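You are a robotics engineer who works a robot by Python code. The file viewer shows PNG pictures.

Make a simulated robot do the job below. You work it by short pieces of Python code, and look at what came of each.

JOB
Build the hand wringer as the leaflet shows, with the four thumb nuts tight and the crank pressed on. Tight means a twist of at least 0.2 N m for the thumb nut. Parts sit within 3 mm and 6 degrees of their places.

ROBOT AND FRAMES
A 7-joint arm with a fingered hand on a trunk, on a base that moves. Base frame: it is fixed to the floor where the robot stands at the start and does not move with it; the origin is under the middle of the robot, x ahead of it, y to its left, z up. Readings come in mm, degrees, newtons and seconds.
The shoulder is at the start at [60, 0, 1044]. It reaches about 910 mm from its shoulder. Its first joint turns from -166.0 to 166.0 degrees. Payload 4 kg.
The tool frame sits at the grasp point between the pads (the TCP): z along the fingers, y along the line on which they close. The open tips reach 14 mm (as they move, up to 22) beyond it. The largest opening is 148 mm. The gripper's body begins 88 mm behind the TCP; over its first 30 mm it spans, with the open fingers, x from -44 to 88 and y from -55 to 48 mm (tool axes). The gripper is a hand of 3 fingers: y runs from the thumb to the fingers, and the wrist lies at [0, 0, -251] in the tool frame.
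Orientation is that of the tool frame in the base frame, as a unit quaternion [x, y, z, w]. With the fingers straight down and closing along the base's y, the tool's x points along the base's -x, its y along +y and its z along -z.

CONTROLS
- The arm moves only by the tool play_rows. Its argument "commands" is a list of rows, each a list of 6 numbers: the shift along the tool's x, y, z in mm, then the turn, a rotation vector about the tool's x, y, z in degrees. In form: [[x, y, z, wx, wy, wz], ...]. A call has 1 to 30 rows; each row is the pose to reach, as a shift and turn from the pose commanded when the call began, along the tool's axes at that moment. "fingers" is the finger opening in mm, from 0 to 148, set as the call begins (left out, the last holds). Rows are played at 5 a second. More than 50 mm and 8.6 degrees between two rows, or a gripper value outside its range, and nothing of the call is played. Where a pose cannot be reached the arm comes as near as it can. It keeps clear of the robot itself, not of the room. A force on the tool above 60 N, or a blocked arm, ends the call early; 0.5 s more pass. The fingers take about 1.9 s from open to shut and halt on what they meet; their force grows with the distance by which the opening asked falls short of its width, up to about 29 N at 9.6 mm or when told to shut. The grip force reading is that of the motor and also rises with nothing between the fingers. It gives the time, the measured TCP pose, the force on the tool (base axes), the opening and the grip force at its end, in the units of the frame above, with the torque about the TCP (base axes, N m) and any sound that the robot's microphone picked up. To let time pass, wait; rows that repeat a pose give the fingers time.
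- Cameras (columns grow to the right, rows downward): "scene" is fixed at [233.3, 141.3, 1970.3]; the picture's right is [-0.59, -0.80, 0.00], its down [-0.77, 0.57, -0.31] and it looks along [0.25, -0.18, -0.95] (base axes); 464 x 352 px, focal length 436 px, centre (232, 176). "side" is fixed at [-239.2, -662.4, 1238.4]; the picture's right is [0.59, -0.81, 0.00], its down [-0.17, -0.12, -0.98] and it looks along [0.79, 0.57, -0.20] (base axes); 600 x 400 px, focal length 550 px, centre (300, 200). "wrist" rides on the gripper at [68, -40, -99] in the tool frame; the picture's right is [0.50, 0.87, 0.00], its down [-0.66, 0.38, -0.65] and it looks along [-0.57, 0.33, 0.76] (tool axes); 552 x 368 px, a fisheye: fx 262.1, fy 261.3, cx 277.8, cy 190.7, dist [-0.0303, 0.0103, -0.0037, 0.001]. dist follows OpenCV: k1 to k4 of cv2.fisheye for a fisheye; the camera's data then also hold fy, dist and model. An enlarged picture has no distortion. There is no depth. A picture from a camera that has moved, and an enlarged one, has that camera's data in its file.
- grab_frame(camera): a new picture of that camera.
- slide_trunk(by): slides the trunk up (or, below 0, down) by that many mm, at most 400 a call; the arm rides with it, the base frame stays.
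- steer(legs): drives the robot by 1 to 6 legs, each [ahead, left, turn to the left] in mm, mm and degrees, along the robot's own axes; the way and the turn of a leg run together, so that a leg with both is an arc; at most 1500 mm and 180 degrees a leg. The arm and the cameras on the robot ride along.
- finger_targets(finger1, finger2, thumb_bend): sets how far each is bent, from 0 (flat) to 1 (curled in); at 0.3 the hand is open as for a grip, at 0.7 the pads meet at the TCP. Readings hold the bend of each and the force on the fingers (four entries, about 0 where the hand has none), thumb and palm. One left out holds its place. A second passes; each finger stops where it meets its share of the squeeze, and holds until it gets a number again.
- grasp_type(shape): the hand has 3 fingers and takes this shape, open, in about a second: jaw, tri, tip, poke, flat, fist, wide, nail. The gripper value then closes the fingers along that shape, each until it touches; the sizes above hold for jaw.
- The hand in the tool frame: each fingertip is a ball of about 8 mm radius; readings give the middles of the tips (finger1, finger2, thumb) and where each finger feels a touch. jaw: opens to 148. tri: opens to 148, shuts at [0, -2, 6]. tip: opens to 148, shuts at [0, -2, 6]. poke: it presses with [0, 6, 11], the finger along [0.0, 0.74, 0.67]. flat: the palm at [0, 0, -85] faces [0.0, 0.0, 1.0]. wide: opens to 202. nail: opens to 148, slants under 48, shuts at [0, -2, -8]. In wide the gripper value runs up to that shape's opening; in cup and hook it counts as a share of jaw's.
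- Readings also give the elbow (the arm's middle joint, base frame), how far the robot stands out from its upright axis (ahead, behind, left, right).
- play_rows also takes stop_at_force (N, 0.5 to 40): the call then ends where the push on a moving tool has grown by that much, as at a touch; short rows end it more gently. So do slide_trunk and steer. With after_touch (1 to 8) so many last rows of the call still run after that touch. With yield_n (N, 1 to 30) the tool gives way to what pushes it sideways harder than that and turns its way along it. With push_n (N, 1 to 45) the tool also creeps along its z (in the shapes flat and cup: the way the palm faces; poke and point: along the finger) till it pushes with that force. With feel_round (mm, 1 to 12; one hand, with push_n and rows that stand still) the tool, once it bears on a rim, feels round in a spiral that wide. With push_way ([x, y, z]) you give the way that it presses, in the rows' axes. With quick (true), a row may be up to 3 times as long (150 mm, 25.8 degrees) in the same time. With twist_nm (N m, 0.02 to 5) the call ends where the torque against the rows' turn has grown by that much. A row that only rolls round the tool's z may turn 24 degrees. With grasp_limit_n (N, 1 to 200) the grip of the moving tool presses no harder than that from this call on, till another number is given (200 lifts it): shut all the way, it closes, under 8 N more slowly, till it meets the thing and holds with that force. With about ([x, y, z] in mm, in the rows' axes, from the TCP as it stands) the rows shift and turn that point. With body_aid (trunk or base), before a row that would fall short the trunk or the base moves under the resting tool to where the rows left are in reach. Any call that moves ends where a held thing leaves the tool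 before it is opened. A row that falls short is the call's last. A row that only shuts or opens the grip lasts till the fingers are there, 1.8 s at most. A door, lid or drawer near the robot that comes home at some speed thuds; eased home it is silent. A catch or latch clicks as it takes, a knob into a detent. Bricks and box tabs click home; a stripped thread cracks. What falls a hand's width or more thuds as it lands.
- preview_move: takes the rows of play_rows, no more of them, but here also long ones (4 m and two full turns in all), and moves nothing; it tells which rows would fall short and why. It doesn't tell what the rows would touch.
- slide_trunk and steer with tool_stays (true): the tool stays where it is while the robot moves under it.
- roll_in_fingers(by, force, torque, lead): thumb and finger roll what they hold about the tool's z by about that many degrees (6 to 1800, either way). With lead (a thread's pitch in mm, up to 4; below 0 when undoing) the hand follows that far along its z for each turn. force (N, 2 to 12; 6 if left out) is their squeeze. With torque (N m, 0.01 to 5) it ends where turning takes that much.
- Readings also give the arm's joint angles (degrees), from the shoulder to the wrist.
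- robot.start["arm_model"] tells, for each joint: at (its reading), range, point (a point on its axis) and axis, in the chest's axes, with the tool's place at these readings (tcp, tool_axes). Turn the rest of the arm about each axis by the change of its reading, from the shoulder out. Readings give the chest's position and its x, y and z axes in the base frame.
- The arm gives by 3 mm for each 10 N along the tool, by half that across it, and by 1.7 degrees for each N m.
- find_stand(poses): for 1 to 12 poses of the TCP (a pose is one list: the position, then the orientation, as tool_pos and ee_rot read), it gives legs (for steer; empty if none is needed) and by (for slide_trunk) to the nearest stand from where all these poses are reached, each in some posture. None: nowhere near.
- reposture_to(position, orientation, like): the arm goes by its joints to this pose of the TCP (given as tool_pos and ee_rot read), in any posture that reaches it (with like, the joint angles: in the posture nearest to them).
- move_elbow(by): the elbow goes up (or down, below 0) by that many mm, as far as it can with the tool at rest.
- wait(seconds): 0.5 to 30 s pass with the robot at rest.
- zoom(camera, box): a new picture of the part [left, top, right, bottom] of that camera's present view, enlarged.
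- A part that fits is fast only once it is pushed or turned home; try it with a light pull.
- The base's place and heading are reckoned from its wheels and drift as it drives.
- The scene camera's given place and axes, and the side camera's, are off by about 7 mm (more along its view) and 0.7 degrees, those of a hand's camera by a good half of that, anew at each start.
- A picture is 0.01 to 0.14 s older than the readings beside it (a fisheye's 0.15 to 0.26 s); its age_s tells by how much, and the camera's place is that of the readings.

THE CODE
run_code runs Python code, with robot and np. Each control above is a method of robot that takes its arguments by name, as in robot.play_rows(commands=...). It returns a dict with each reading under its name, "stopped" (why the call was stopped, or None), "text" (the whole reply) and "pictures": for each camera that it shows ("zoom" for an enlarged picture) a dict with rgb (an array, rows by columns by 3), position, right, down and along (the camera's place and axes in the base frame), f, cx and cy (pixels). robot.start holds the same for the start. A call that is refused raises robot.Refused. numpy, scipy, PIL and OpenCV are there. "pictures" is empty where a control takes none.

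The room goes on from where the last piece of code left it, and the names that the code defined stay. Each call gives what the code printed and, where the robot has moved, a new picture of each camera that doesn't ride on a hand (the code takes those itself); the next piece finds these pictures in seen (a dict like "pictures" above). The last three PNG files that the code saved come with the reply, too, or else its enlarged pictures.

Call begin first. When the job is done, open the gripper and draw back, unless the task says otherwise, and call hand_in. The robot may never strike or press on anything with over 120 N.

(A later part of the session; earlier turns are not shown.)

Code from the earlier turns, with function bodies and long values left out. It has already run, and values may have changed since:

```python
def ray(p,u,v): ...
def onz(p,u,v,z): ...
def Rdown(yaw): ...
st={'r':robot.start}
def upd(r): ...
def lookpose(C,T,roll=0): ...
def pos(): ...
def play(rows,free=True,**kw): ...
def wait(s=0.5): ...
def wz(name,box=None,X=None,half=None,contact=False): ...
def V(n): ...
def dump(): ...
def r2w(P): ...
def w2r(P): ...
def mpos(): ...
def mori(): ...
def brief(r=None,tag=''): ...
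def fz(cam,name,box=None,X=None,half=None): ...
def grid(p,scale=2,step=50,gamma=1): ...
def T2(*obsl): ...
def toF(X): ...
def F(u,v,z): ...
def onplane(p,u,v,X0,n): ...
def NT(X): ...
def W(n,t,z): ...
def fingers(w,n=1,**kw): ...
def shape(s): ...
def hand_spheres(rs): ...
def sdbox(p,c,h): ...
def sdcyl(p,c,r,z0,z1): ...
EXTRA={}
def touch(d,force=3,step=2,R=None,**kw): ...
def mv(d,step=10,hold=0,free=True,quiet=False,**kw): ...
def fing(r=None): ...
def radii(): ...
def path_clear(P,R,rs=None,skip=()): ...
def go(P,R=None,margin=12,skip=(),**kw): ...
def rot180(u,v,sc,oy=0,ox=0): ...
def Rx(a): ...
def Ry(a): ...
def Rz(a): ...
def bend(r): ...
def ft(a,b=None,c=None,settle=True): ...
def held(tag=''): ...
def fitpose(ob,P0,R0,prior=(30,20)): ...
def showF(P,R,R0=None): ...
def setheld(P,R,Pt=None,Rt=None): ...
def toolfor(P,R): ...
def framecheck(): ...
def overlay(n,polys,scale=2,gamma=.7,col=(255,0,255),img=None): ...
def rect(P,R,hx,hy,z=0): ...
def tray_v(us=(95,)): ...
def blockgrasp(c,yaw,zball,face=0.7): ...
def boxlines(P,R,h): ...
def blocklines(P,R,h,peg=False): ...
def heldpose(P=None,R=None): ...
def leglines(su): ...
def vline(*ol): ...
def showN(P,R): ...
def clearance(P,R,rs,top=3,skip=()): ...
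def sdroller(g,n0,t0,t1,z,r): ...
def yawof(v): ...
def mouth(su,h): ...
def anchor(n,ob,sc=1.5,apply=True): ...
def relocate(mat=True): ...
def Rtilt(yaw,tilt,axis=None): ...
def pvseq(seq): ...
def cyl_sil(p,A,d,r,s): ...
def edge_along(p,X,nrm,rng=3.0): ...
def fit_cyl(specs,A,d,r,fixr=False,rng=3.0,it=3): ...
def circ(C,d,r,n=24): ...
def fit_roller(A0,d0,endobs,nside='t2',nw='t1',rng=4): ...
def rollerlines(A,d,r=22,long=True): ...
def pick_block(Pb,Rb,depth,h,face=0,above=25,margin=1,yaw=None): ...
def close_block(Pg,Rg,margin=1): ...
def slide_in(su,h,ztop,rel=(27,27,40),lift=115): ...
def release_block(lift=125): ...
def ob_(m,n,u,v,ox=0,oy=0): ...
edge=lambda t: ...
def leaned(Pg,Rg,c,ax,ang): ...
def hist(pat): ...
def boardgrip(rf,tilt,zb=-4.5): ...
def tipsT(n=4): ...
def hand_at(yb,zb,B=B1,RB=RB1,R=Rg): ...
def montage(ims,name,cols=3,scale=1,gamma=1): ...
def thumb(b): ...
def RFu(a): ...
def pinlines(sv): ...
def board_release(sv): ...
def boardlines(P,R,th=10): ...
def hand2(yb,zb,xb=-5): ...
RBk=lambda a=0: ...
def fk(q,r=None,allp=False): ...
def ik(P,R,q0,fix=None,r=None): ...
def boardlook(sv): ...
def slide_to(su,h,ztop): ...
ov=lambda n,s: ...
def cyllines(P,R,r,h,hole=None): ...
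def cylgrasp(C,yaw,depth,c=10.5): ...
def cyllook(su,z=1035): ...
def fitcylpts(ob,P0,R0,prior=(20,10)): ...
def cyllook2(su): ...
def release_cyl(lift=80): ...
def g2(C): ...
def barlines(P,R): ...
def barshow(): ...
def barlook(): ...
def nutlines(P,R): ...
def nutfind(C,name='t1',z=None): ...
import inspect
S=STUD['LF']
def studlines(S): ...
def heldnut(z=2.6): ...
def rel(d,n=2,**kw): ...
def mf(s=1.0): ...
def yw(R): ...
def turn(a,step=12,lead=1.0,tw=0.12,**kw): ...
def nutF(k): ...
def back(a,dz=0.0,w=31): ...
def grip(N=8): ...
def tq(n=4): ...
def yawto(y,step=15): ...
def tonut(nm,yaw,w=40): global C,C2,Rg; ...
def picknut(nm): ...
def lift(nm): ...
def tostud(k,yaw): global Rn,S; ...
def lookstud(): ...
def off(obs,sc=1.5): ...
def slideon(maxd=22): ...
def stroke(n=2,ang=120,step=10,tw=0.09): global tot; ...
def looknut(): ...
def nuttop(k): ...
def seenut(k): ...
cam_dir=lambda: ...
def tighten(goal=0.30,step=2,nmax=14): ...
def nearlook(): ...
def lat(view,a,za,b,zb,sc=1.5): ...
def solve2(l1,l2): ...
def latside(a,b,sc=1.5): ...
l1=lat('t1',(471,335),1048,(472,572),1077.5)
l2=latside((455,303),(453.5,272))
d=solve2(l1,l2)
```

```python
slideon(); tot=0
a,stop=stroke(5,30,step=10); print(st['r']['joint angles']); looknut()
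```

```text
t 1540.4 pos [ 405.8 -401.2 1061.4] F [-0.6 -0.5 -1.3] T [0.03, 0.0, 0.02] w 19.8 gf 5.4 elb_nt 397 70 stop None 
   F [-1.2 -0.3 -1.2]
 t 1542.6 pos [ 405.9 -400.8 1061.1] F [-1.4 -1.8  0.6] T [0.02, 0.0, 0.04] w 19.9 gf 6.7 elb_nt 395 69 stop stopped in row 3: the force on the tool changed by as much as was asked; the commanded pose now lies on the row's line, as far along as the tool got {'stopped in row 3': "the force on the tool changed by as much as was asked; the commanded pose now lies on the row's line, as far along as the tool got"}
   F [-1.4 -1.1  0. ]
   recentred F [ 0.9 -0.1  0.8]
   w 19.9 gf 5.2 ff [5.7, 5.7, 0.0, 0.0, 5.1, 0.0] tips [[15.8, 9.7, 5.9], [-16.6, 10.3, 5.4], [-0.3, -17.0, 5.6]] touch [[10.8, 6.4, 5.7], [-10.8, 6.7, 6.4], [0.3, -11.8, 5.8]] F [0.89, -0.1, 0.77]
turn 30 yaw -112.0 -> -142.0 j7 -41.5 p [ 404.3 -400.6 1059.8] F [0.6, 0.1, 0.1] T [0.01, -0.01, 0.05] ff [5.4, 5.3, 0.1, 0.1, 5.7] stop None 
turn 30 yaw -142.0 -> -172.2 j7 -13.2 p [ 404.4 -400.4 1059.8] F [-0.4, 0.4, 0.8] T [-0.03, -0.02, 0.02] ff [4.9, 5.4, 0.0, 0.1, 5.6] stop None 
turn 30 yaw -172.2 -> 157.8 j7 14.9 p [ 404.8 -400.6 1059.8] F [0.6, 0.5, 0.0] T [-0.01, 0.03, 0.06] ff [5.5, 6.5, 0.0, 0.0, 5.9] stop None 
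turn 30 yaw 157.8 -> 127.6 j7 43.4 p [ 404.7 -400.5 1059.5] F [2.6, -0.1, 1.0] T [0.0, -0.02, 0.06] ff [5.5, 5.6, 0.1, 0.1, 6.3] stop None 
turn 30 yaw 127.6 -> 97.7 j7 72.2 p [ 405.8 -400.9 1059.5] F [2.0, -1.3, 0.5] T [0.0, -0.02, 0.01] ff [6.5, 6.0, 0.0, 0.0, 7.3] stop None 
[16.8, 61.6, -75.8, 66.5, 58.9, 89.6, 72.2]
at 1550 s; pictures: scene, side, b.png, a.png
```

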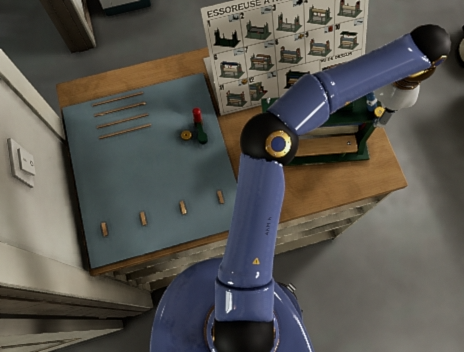

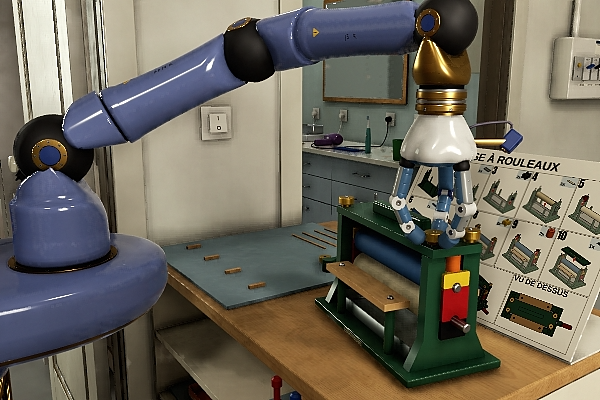

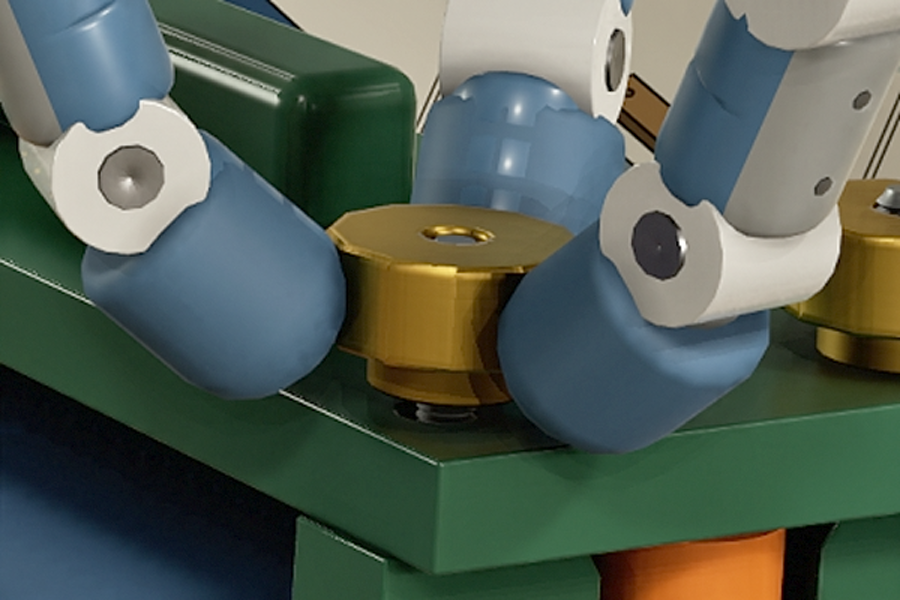

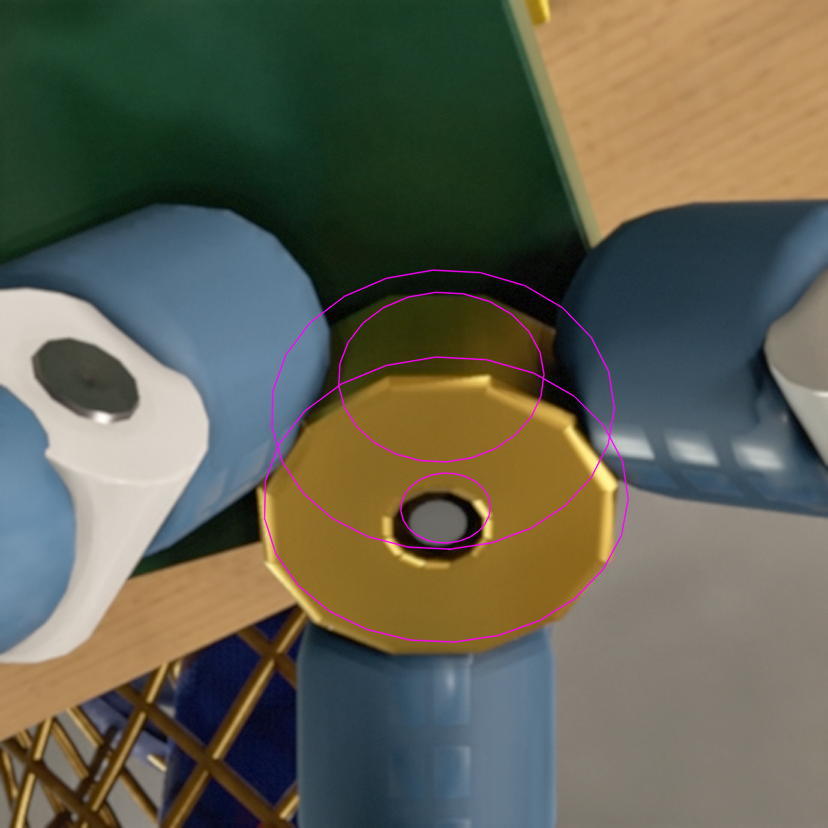

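```python
def back(a,dz=0.0,w=30,slow=False):
    fingers(w,n=4); ff=st['r']['finger forces']
    if max(ff)>1: fingers(w,n=2); ff=st['r']['finger forces']
    assert max(ff)<1, ff
    while a>0.01:
        b=min(a,120); n=int(np.ceil(b/(10 if slow else 20))); kw=dict(stop_at_force=3) if slow else {}
        r=play([[0,0,dz*k/n,0,0,-b*k/n] for k in range(1,n+1)],free=False,**kw); dz=0; a-=b
        assert not r['stopped'], r['stopped']
    play([[0]*6]*2,free=False)
rel([.4,0,0],2)
back(240,dz=-.4,slow=True); brief(); print(st['r']['joint angles'])
for s_ in range(2):
    grip(8); a,stop=stroke(2,120,step=10)
    if stop: break
    back(240,dz=-0.4)
print('total',tot,a,stop); brief(); looknut()
```

```text
t 1559.4 pos [ 405.3 -401.4 1060. ] F [0.1 0.4 0.7] T [-0.01, -0.02, -0.01] w 28.1 gf 0.1 elb_nt 367 54 stop None 
[30.4, 45.6, -36.1, 66.1, 25.8, 75.9, -152.7]
 grip 20.6 [8.1, 7.5, 0.1, 0.0, 7.8] F [-0.14, 0.11, 0.13] touch z [5.8, 6.6, 5.9]
turn 120 yaw -22.2 -> -142.1 j7 -41.4 p [ 405.6 -401.  1057.3] F [0.1, 1.3, 0.0] T [-0.03, -0.02, 0.03] ff [5.6, 5.4, 0.0, 0.0, 5.2] stop None 
turn 120 yaw -142.1 -> 97.7 j7 72.3 p [ 405.7 -401.4 1058.3] F [-0.6, -0.2, 0.1] T [0.03, 0.04, 0.05] ff [5.5, 5.8, 0.0, 0.0, 5.6] stop None 
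 grip 20.1 [7.8, 8.0, 0.1, 0.1, 7.9] F [0.14, 0.12, -0.24] touch z [6.1, 5.9, 6.2]
turn 120 yaw -22.3 -> -142.4 j7 -41.5 p [ 405.6 -402.1 1058.5] F [0.2, 0.2, -0.6] T [0.01, 0.02, 0.05] ff [6.2, 6.3, 0.0, 0.1, 6.7] stop None 
turn 120 yaw -142.4 -> 97.7 j7 72.0 p [ 405.4 -402.2 1058.3] F [0.9, 0.2, -0.4] T [0.04, -0.01, 0.05] ff [6.8, 7.6, 0.0, 0.0, 8.1] stop None 
total 630.3858065827208 239.9864914573763 False
 t 1585.1 pos [ 404.4 -402.5 1059.5] F [-0.8  0.5  0.6] T [-0.01, 0.03, 0.0] w 27.6 gf 0.1 elb_nt 370 55 stop None
at 1585 s; pictures: scene, side, b.png, a.png
```

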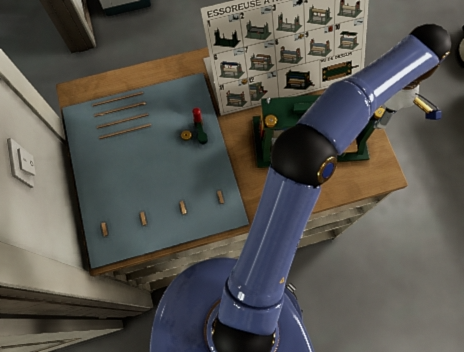

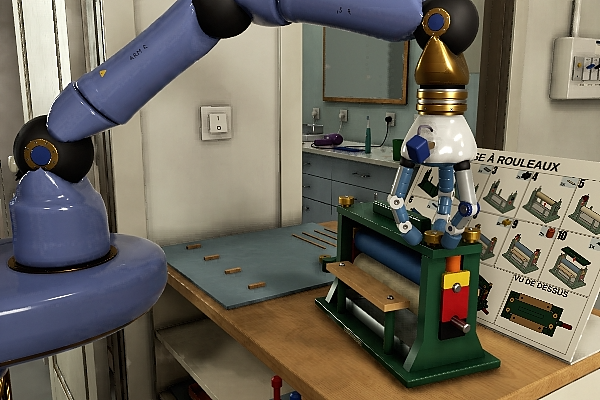

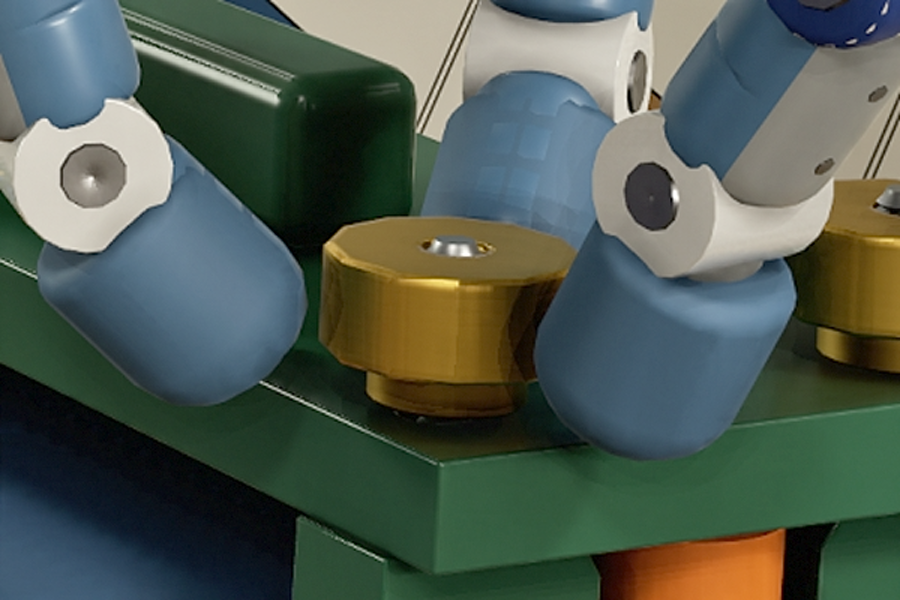

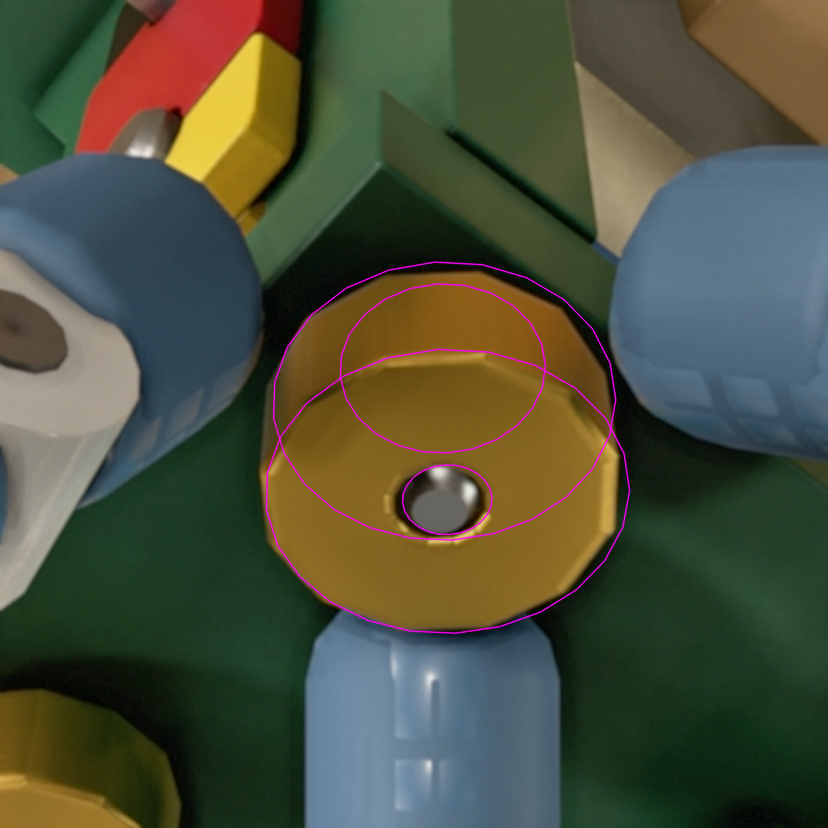

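```python
for s_ in range(2):
    grip(8); a,stop=stroke(2,120,step=10)
    if stop: break
    Fm=np.array(st['r']['contact_force'])
    back(240,dz=-0.2)
print('total',tot,a,stop); brief(); looknut()
```

```text
grip 19.8 [5.4, 6.0, 0.1, 0.1, 5.5] F [0.21, 0.14, -0.04] touch z [6.1, 6.0, 5.6]
turn 120 yaw -22.3 -> -142.1 j7 -41.7 p [ 405.8 -401.3 1059. ] F [-0.4, 0.5, 1.2] T [0.04, 0.01, -0.01] ff [5.4, 6.1, 0.0, 0.0, 6.1] stop None 
turn 120 yaw -142.1 -> 97.8 j7 71.5 p [ 406.  -401.8 1058.8] F [0.5, 0.8, 0.3] T [0.02, 0.01, 0.0] ff [5.5, 6.2, 0.0, 0.0, 5.8] stop None 
 grip 19.8 [4.7, 5.5, 0.0, 0.0, 6.3] F [0.1, -0.71, -0.03] touch z [6.0, 6.5, 5.7]
turn 120 yaw -22.3 -> -142.2 j7 -41.6 p [ 405.8 -401.8 1059. ] F [1.7, 1.5, -0.3] T [0.0, -0.03, 0.04] ff [6.1, 5.2, 0.0, 0.0, 7.0] stop None 
turn 120 yaw -142.2 -> 97.7 j7 72.1 p [ 405.6 -401.5 1058. ] F [0.8, -0.1, 0.3] T [-0.01, 0.0, 0.05] ff [6.0, 6.2, 0.0, 0.0, 6.9] stop None 
total 1110.273384580638 239.98733847525457 False
 t 1610.6 pos [ 404.9 -401.  1058.2] F [0.1 0.3 0.9] T [-0.01, 0.03, 0.0] w 29.3 gf 0.1 elb_nt 368 54 stop None
at 1611 s; pictures: scene, side, b.png, a.png
```

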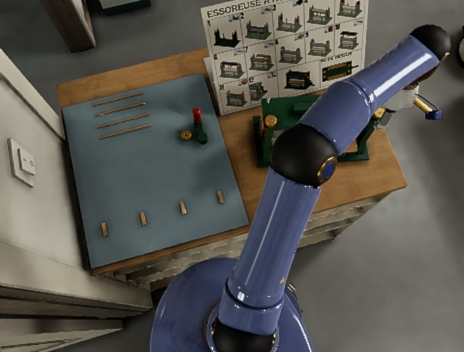

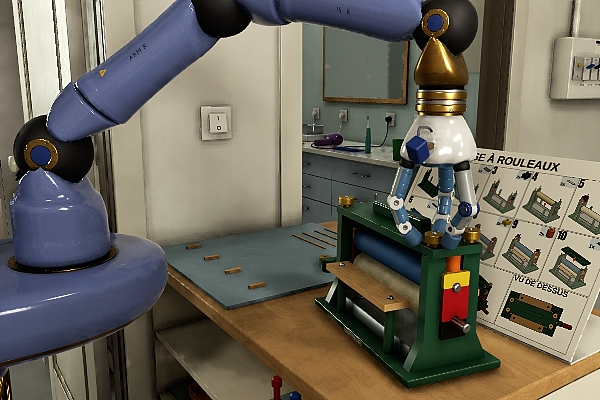

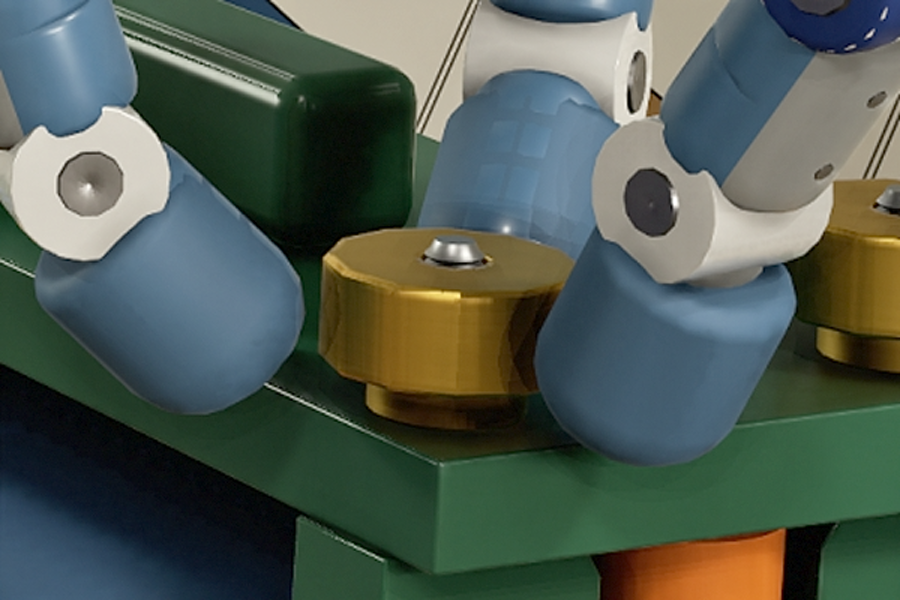

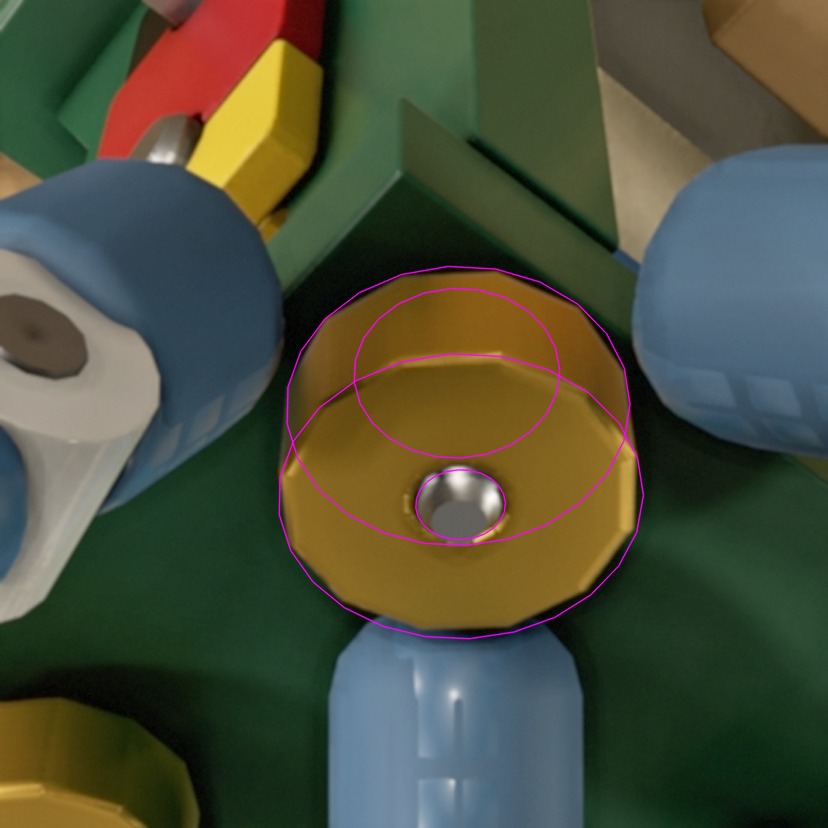

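```python
def tighten(goal=0.27,step=3,nmax=30):
    best=0
    for k in range(nmax):
        s_=step if best>0.13 else 8
        r=play([[0,0,0,0,0,s_/2],[0,0,0,0,0,s_],[0,0,0,0,0,s_]],free=False)
        if np.linalg.norm(r['contact_force'])>7: fingers(34,n=5); print('slip',r['contact_force']); return best
        T,Fm=tq(1 if best<0.13 else 3); tp=np.array(st['r']['fingertips']); az=np.degrees(np.arctan2(tp[:,1],tp[:,0])).round(0); best=max(best,T)
        print(k,'yaw',round(yw(mori()),1),'Tz',round(T,3),'F',Fm.round(1),'ff',np.array(st['r']['finger forces'])[[0,1,4]],'az',az,r['stopped'],[l for l in r['text'].split('\n') if 'sound' in l or 'heard' in l])
        if np.linalg.norm(Fm)>7 or (best>0.2 and T<best-0.08): fingers(34,n=5); print('slip'); return best
        if T>=goal or r['stopped']: break
        if np.hypot(*Fm[:2])>1.5: rel(np.r_[Fm[:2]*.15,0],2)
    return best
rel([0,0,-.3],2); grip(8); r=fingers(0,n=4,grasp_limit_n=16)
best=tighten(0.27); Tq=tq(5); print(best,Tq); looknut()
```

```text
grip 19.7 [7.5, 6.2, 0.0, 0.0, 8.0] F [-0.41, -0.31, 0.16] touch z [6.1, 6.5, 5.6]
0 yaw -30.2 Tz 0.06 F [-1.7 -1.2 -0.4] ff [15.  13.8 16.3] az [ 26. 150. -92.] None []
1 yaw -38.1 Tz 0.04 F [-0.1 -0.1  0.8] ff [15.3 15.2 15.4] az [ 27. 150. -92.] None []
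2 yaw -45.9 Tz 0.05 F [-0.3  0.9 -0.2] ff [16.  14.8 15.1] az [ 27. 145. -92.] None []
3 yaw -54.0 Tz 0.07 F [-0.8  0.7 -0.1] ff [15.7 14.6 16.3] az [ 27. 145. -92.] None []
4 yaw -61.9 Tz 0.11 F [-0.   0.1  0.1] ff [15.7 14.6 16.5] az [ 27. 145. -92.] None []
5 yaw -69.7 Tz 0.09 F [-0.6  1.   0.5] ff [16.3 14.9 16.3] az [ 27. 145. -92.] None []
6 yaw -78.0 Tz 0.18 F [-0.7  0.8  0.1] ff [16.3 14.7 16.1] az [ 27. 152. -92.] None []
7 yaw -80.8 Tz 0.147 F [0.3 2.8 0.2] ff [16.9 14.2 15.4] az [ 27. 152. -92.] None []
8 yaw -83.7 Tz 0.17 F [-0.1  0.9 -0.1] ff [16.4 15.5 16.6] az [ 26. 152. -92.] None []
9 yaw -86.9 Tz 0.163 F [ 0.2  1.2 -0.1] ff [15.7 15.  16.2] az [ 26. 152. -92.] None []
10 yaw -89.9 Tz 0.193 F [-0.3  0.9  0.2] ff [16.  14.9 16.5] az [ 26. 152. -92.] None []
11 yaw -92.6 Tz 0.17 F [-0.   0.4  0.2] ff [16.1 15.2 17. ] az [ 26. 152. -92.] None []
12 yaw -95.8 Tz 0.217 F [0.  0.8 0.1] ff [16.4 14.7 16.5] az [ 29. 152. -92.] None []
13 yaw -98.7 Tz 0.22 F [-0.4  0.6  0.8] ff [16.2 14.6 16. ] az [ 29. 152. -92.] None []
14 yaw -101.6 Tz 0.22 F [-0.3  0.7  0.2] ff [16.  14.6 16.3] az [ 29. 152. -92.] None []
15 yaw -104.7 Tz 0.22 F [-0.5  0.9 -0.1] ff [15.7 15.  16.4] az [ 29. 152. -92.] None []
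16 yaw -107.9 Tz 0.247 F [-0.4  0.4  0.1] ff [16.  15.7 16.8] az [ 29. 152. -91.] None []
17 yaw -110.5 Tz 0.26 F [ 0.5  2.8 -0.1] ff [17.2 14.7 16.5] az [ 27. 152. -89.] None []
18 yaw -113.6 Tz 0.26 F [-0.3  1.1 -0.1] ff [15.7 15.2 16.2] az [ 28. 152. -89.] None []
19 yaw -116.4 Tz 0.267 F [ 0.   1.  -2.1] ff [15.6 15.7 15.7] az [ 28. 152. -89.] None []
20 yaw -120.0 Tz 0.123 F [-2.   2.9 -0.8] ff [18.8 14.2 11.1] az [ 29. 161. -91.] None []
slip
0.26666666666666666 (0.0, array([-0.3,  0.1,  0.1]))
at 1664 s; pictures: scene, side, b.png, a.png
```

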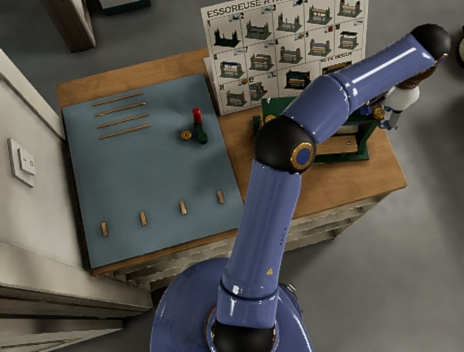

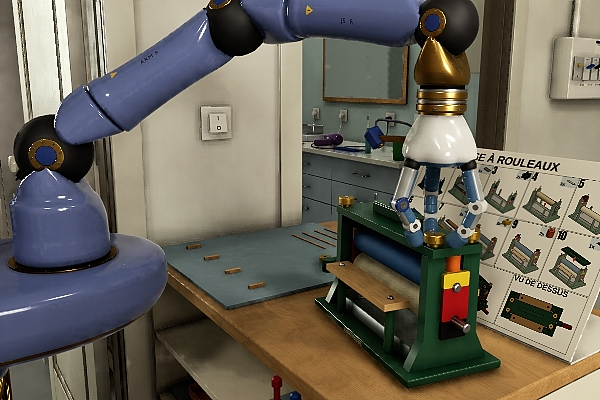

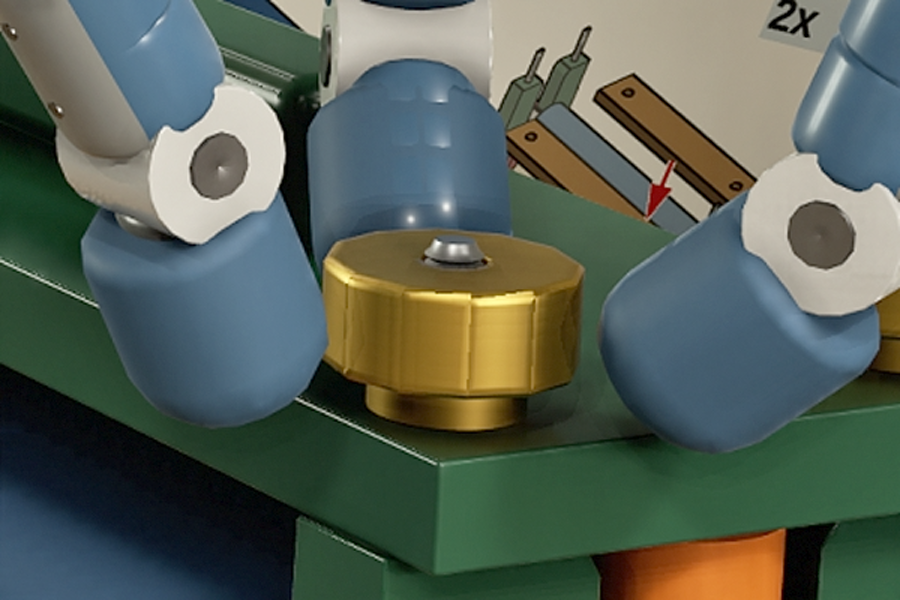

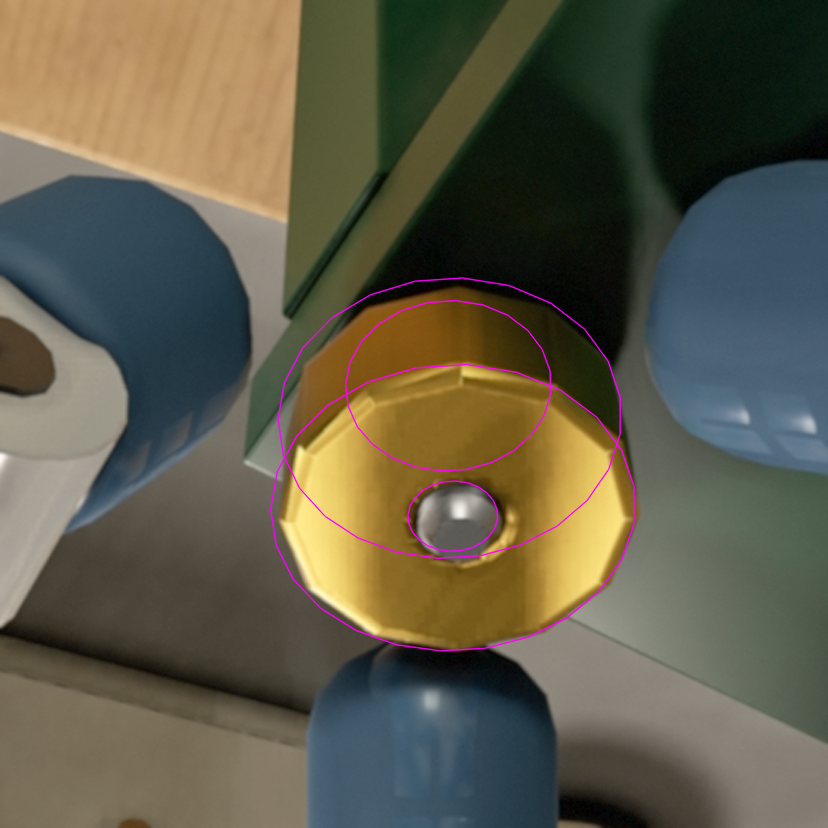

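```python
play([[0,0,0,0,0,-10.],[0,0,0,0,0,-19.],[0,0,0,0,0,-19.]],free=False); grip(8); r=fingers(0,n=4,grasp_limit_n=17); print(tq(2))
def tighten2(goal=0.285,step=2,nmax=14):
    best=0
    for k in range(nmax):
        r=play([[0,0,0,0,0,step/2],[0,0,0,0,0,step],[0,0,0,0,0,step]],free=False)
        if np.linalg.norm(r['contact_force'])>7: fingers(34,n=5); print('slip',r['contact_force']); return best
        T,Fm=tq(1 if best<0.15 else 3); best=max(best,T)
        print(k,'yaw',round(yw(mori()),1),'Tz',round(T,3),'F',Fm.round(1),'ff',np.array(st['r']['finger forces'])[[0,1,4]])
        if np.linalg.norm(Fm)>7 or (best>0.2 and T<best-0.08): fingers(34,n=5); print('slip'); return best
        if T>=goal or r['stopped']: break
    return best
best=tighten2(0.28,2,9); print(best,tq(4)); looknut()
```

```text
grip 19.0 [5.9, 4.6, 0.0, 0.0, 6.1] F [-0.29, 0.37, 0.13] touch z [6.5, 5.9, 6.1]
(-0.045, array([-1.1,  1. ,  0.1]))
0 yaw -103.1 Tz -0.01 F [-0.8 -0.4 -0.1] ff [12.  10.2 12.7]
1 yaw -104.9 Tz 0.05 F [-0.7 -0.6  0.7] ff [15.2 14.1 16.4]
2 yaw -106.8 Tz 0.1 F [-1.6 -0.6 -0.1] ff [15.9 14.8 18. ]
3 yaw -108.9 Tz 0.16 F [-1.2 -0.2  0.1] ff [16.  14.5 17.3]
4 yaw -110.8 Tz 0.237 F [-1.1  0.3 -0.1] ff [16.6 15.4 18.6]
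5 yaw -112.6 Tz 0.277 F [-2.1 -1.1  0.1] ff [16.2 17.5 18.9]
6 yaw -114.6 Tz 0.293 F [-2.2 -1.4 -0.1] ff [16.4 17.5 19.5]
0.29333333333333333 (0.27, array([-2.2, -1.3,  0. ]))
at 1684 s; pictures: scene, side, b.png, a.png
```

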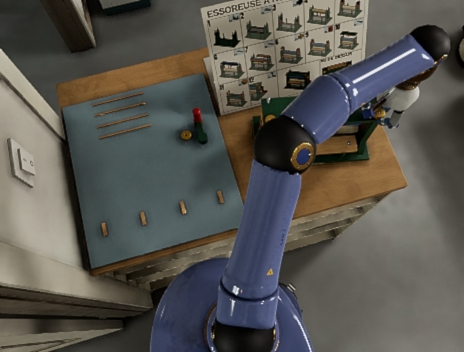

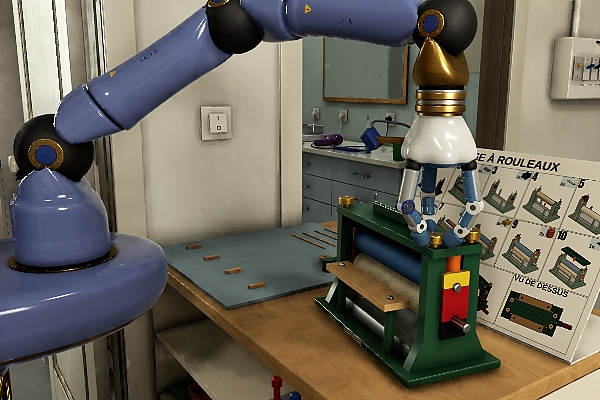

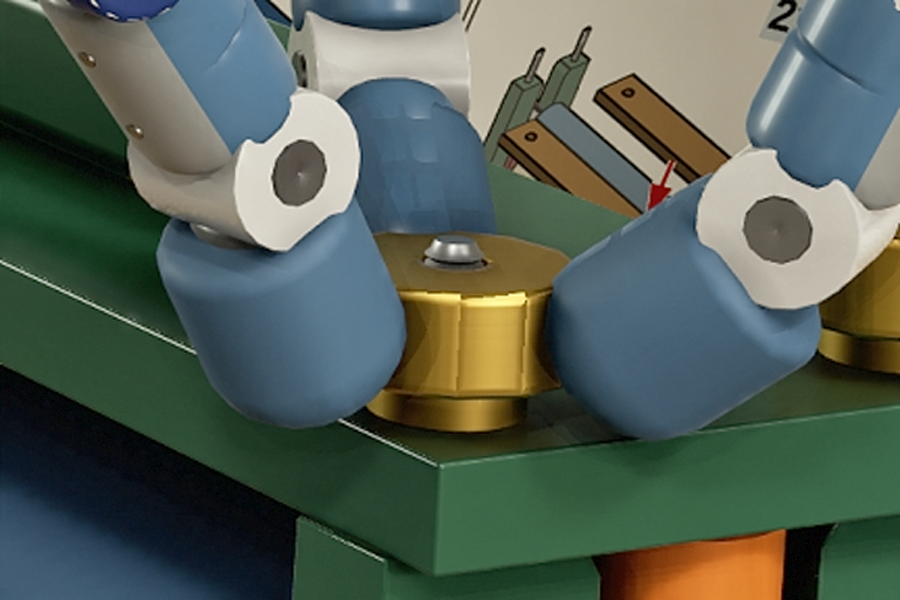

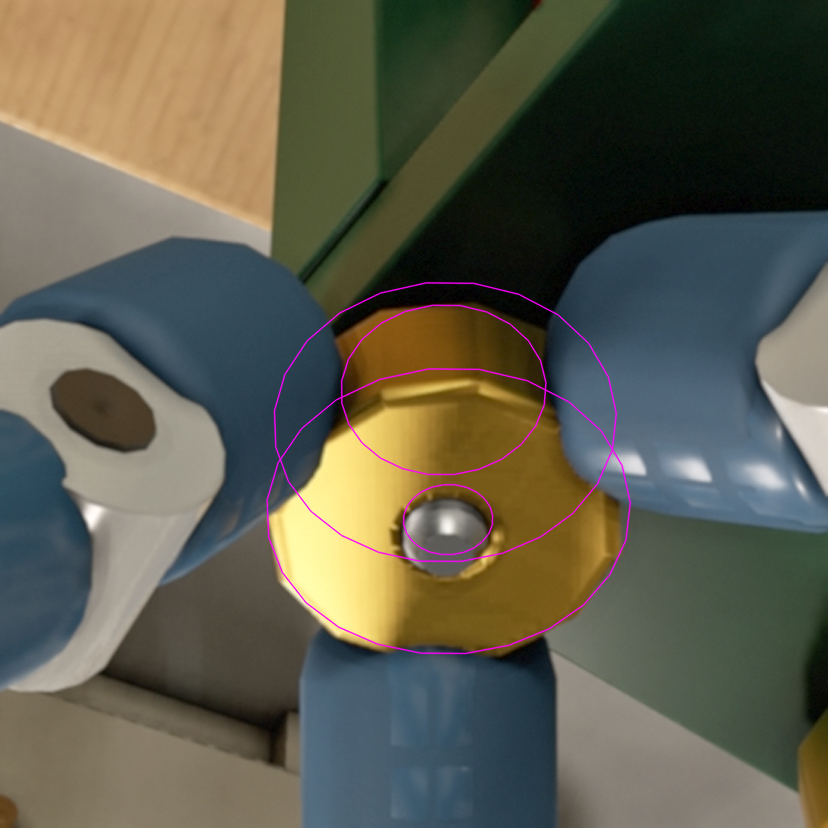

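```python
fingers(32,n=5); fing(); assert max(st['r']['finger forces'])<1
EXTRA['nutRF']=nutF('RF')
r=touch([0,0,20],force=3,step=4); assert not r['stopped']
go(np.r_[pos()[:2],1105],step=15,margin=3,quiet=True)
go(W(520,150,1105),Rdown(12),step=30,astep=8,quiet=True); print(st['r']['joint angles'])
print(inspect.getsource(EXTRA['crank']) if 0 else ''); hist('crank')
```

```text
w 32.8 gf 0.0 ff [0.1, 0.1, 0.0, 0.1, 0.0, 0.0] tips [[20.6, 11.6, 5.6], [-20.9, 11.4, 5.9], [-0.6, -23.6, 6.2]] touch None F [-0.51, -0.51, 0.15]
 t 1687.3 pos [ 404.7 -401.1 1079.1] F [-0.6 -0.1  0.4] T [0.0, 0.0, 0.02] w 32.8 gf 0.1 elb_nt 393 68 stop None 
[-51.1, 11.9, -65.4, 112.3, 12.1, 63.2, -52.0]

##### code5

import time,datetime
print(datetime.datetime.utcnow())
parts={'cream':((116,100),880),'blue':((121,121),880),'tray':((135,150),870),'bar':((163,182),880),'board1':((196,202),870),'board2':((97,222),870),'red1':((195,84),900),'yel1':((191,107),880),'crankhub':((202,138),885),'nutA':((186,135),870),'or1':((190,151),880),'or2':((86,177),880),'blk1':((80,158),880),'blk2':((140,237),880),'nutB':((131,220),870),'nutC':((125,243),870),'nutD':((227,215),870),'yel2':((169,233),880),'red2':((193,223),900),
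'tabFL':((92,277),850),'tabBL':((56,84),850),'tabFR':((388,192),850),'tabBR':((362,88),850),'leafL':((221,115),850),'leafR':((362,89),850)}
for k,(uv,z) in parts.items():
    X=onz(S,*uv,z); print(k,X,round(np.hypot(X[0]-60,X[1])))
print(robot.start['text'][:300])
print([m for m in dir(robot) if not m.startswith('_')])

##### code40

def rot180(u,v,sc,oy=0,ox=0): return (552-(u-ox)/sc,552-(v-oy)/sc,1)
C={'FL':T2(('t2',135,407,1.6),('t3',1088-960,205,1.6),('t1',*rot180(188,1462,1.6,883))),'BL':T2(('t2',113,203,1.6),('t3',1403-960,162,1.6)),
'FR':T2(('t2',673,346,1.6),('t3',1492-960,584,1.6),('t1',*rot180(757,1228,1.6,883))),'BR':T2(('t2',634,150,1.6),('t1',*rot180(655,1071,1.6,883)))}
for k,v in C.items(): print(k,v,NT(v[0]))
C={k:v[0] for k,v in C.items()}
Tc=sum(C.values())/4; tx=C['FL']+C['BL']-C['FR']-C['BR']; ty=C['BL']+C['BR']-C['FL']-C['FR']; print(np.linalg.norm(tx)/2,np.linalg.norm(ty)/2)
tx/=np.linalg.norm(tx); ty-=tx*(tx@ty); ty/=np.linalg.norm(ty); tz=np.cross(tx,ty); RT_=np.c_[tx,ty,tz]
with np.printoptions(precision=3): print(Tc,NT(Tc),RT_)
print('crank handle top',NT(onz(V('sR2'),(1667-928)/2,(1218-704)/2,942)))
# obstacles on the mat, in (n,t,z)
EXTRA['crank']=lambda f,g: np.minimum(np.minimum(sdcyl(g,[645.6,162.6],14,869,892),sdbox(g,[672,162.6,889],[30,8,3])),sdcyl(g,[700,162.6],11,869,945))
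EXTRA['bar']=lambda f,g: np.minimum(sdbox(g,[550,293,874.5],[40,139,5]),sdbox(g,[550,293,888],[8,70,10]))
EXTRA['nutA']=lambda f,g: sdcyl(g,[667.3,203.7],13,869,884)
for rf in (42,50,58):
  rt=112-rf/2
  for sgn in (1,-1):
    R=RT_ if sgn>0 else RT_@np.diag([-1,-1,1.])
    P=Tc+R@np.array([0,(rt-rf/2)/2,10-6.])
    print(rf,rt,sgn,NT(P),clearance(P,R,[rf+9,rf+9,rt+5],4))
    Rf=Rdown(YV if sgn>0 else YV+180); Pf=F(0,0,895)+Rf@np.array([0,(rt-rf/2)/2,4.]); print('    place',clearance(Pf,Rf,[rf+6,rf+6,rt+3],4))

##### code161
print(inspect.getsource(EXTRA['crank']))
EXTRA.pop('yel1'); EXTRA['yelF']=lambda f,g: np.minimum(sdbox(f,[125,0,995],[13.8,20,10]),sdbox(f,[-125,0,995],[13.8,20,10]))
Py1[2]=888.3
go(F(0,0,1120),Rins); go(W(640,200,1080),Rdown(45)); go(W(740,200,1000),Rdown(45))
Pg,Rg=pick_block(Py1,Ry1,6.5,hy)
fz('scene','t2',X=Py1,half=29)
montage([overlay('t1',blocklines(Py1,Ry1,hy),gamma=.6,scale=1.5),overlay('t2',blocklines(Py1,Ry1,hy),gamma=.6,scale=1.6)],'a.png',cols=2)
at 1692 s; pictures: scene, side
```

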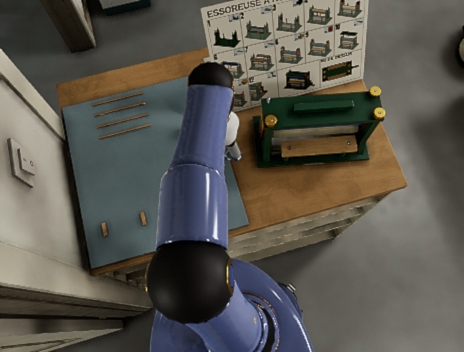

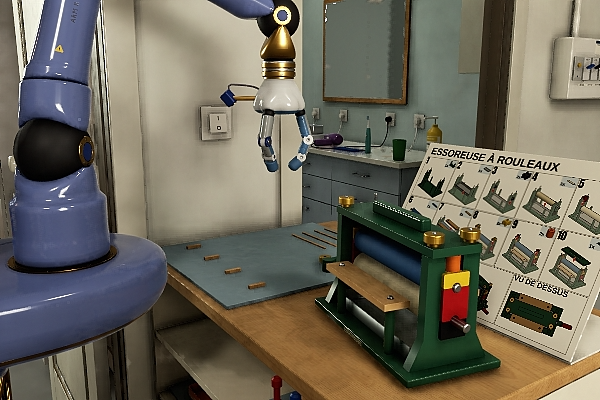

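```python
r=upd(robot.move_elbow(by=60)); print(r['joint angles'],r['elbow'])
Xc=W(672,175,895)
ims=[]
def camview(name,X,az,el,dist=170,half=75):
    """hand pointing down or leaning, camera at azimuth az (table frame) from X"""
    pass
for i,(yaw,P) in enumerate([(12,W(690,150,985)),(100,W(700,200,985)),(-80,W(650,150,985))]):
    go(P+[0,0,30],Rdown(yaw),step=30,astep=8,quiet=True); go(P,Rdown(yaw),step=10,hold=2,quiet=True); wait(); wz('c%d'%i,X=Xc,half=75); ims.append(grid(V('c%d'%i),1.2,gamma=.6))
    print(NT(V('c%d'%i)['position']),st['r']['joint angles'])
montage(ims,'a.png',cols=3)
```

```text
[-24.5, 6.8, -34.7, 112.3, 4.4, 62.3, -44.5] [287.2, 122.0, 1473.3]
[ 614.3  184.9 1087.4] [-11.4, 42.8, -26.1, 81.6, 20.3, 60.3, -51.3]
[ 662.1  126.  1087.3] [-3.9, 41.7, -5.7, 79.2, 4.5, 59.3, -123.2]
[ 688.3  225.  1087.2] [-26.4, 42.6, -46.7, 93.1, 34.9, 59.7, 28.3]
at 1708 s; pictures: scene, side, a.png
```

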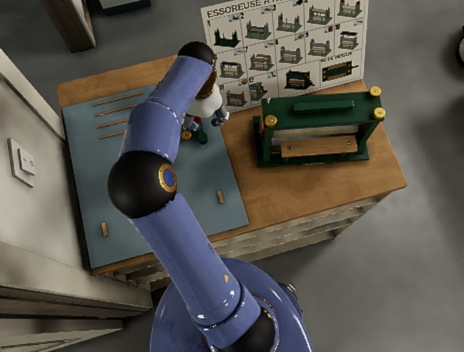

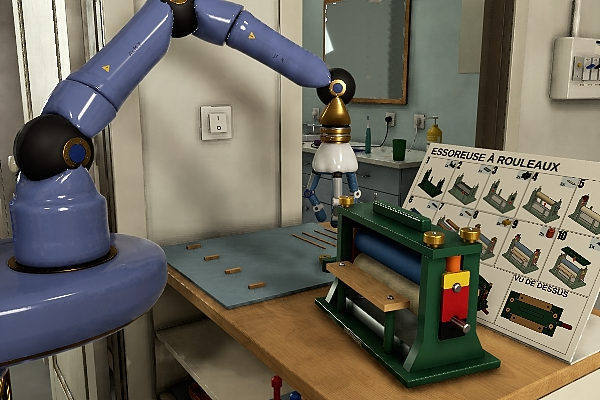

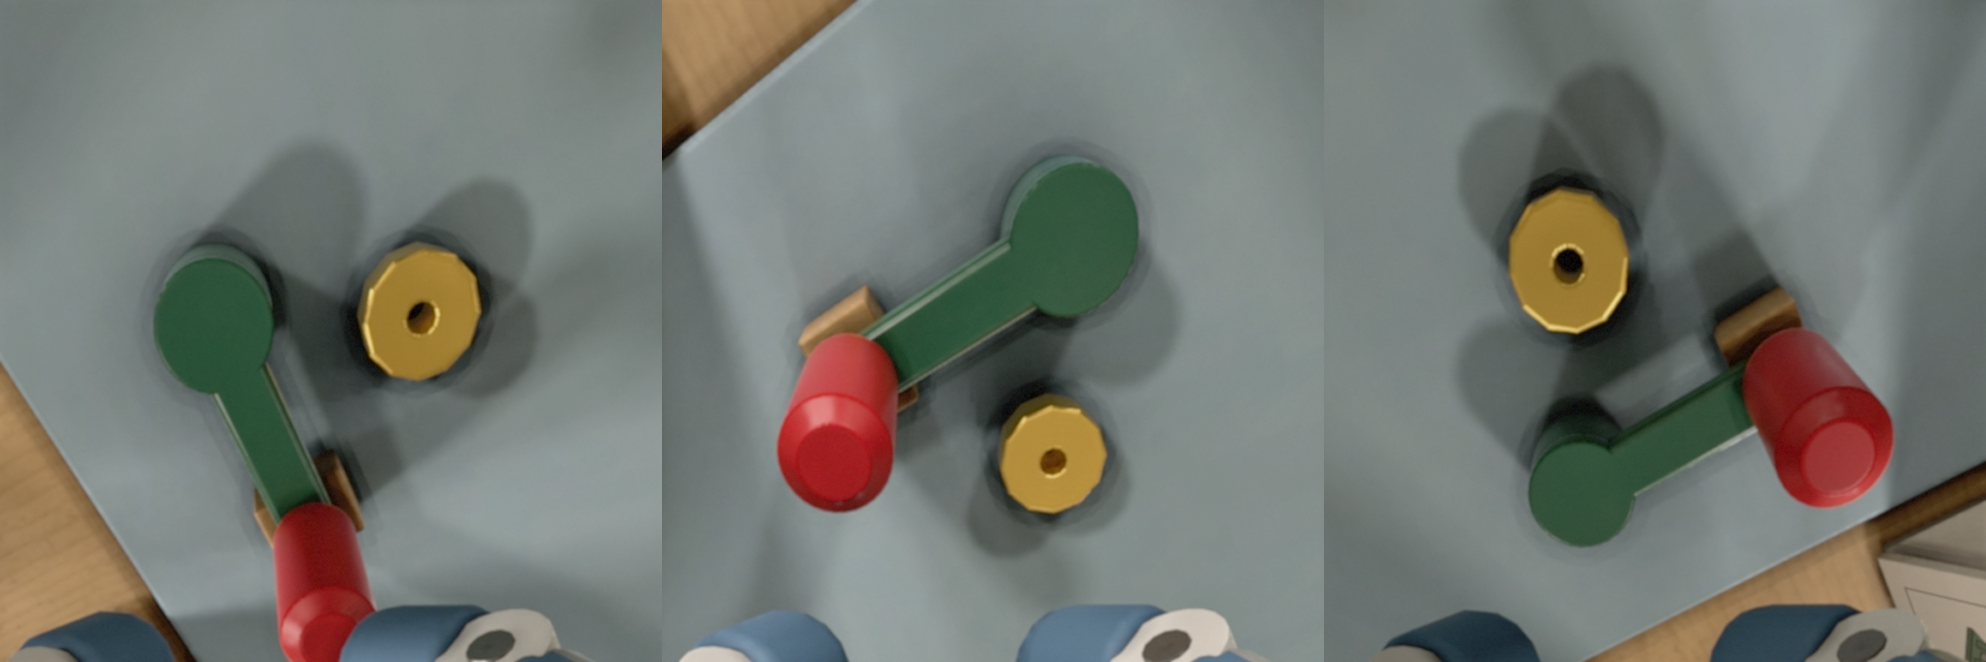

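```python
HUB=T2(('c0',213.5,326,1.2),('c1',413,241,1.2),('c2',257,493,1.2)); HT=T2(('c1',173,463,1.2),('c2',514,457,1.2)); NA=T2(('c0',420,316,1.2),('c1',391,460,1.2),('c2',244,263,1.2))
for x in (HUB,HT,NA): print(x,NT(x[0]))
```

```text
(array([661.6, -73.6, 889.7]), [0.4, 0.2, 0.3]) [645.5 162.4 889.7]
(array([711.5, -92.2, 941.7]), [0.1, 0.1]) [698.9 162.4 941.7]
(array([695.8, -42.5, 881.4]), [0.5, 0.2, 0.3]) [666.8 203.5 881.4]
at 1708 s; pictures: none, as the robot has not moved
```

```python
go(W(620,190,1040),Rdown(0),step=30,astep=8,quiet=True)
q0=np.array(st['r']['joint angles'])
Xc=W(672,165,895)
for Cc in (W(520,165,1010),W(520,200,1000),W(560,290,1010),W(660,320,1010),W(600,310,1000)):
    for roll in (0,-40,40):
        P,R=lookpose(Cc,Xc,roll); q,e=ik(P,R,q0)
        print(NT(Cc),roll,NT(P),clearance(P,R,radii(),1),q.round(0),round(e,1),R[:,2].round(2))
```

```text
[ 520.  165. 1010.] 0 [617.7 165.7 929.4] [(25.7, 'crank', 11)] [ -4.  30. -10. 115.  15.  24. -78.] 0.0 [ 0.2 -0.1 -1. ]
[ 520.  165. 1010.] -40 [618.2 162.1 930.1] [(26.5, 'crank', 12)] [-43.  38. -39. 119. -18.  17. -59.] 0.0 [ 0.1 -0.5 -0.9]
[ 520.  165. 1010.] 40 [618.7 168.9 930.8] [(27.2, 'crank', 12)] [   5.   35.  -17.  116.   67.   43. -106.] 0.0 [ 0.4  0.3 -0.9]
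[ 520.  200. 1000.] 0 [619.5 177.8 924.9] [(25.4, 'crank', 12)] [-12.  30. -16. 118.  14.  19. -61.] 0.0 [ 0.2 -0.1 -1. ]
[ 520.  200. 1000.] -40 [619.2 174.2 925.6] [(23.4, 'crank', 12)] [-47.  43. -42. 115. -13.  24. -47.] 0.0 [ 0.1 -0.5 -0.8]
[ 520.  200. 1000.] 40 [621.2 180.8 926.3] [(24.0, 'crank', 12)] [ -11.   35.  -31.  124.   91.   42. -113.] 0.0 [ 0.5  0.2 -0.8]
[ 560.  290. 1010.] 0 [628.1 215.  934.1] [(35.6, 'crank', 11)] [-38.  38. -37. 110.  19.  31. -20.] 0.0 [ 0.1 -0.2 -1. ]
[ 560.  290. 1010.] -40 [625.8 212.2 934.8] [(35.9, 'crank', 11)] [-42.  52. -38.  91.  -2.  57. -26.] 0.0 [-0.3 -0.5 -0.8]
[ 560.  290. 1010.] 40 [631.2 216.5 935.5] [(36.4, 'crank', 12)] [  7.  26.  10. 131.  17. -10.  -2.] 0.0 [ 0.5 -0.2 -0.8]
[ 660.  320. 1010.] 0 [668.3 221.9 930.5] [(17.3, 'crank', 11)] [-37.  51. -44.  90.  26.  51.  15.] 0.0 [-0.1 -0.2 -1. ]
[ 660.  320. 1010.] -40 [664.7 221.1 931.2] [(9.8, 'crank', 11)] [-25.  67. -35.  54.  13.  90.  -4.] 0.0 [-0.5 -0.2 -0.8]
[ 660.  320. 1010.] 40 [671.6 221.1 931.8] [(29.3, 'nutA', 22)] [-54.  48. -53. 115.  54.  15.  22.] 0.0 [ 0.3 -0.4 -0.8]
[ 600.  310. 1000.] 0 [646.5 217.9 926.7] [(24.8, 'crank', 11)] [-41.  45. -43. 103.  22.  38.  -4.] 0.0 [ 0.  -0.3 -1. ]
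[ 600.  310. 1000.] -40 [643.5 215.9 927.4] [(22.3, 'crank', 11)] [-37.  60. -38.  77.   4.  70. -16.] 0.0 [-0.4 -0.4 -0.8]
[ 600.  310. 1000.] 40 [649.9 218.5 928.1] [(29.7, 'nutA', 22)] [-22.  31. -16. 126.  39.  -9.   1.] 0.0 [ 0.5 -0.3 -0.8]
at 1710 s; pictures: scene, side
```

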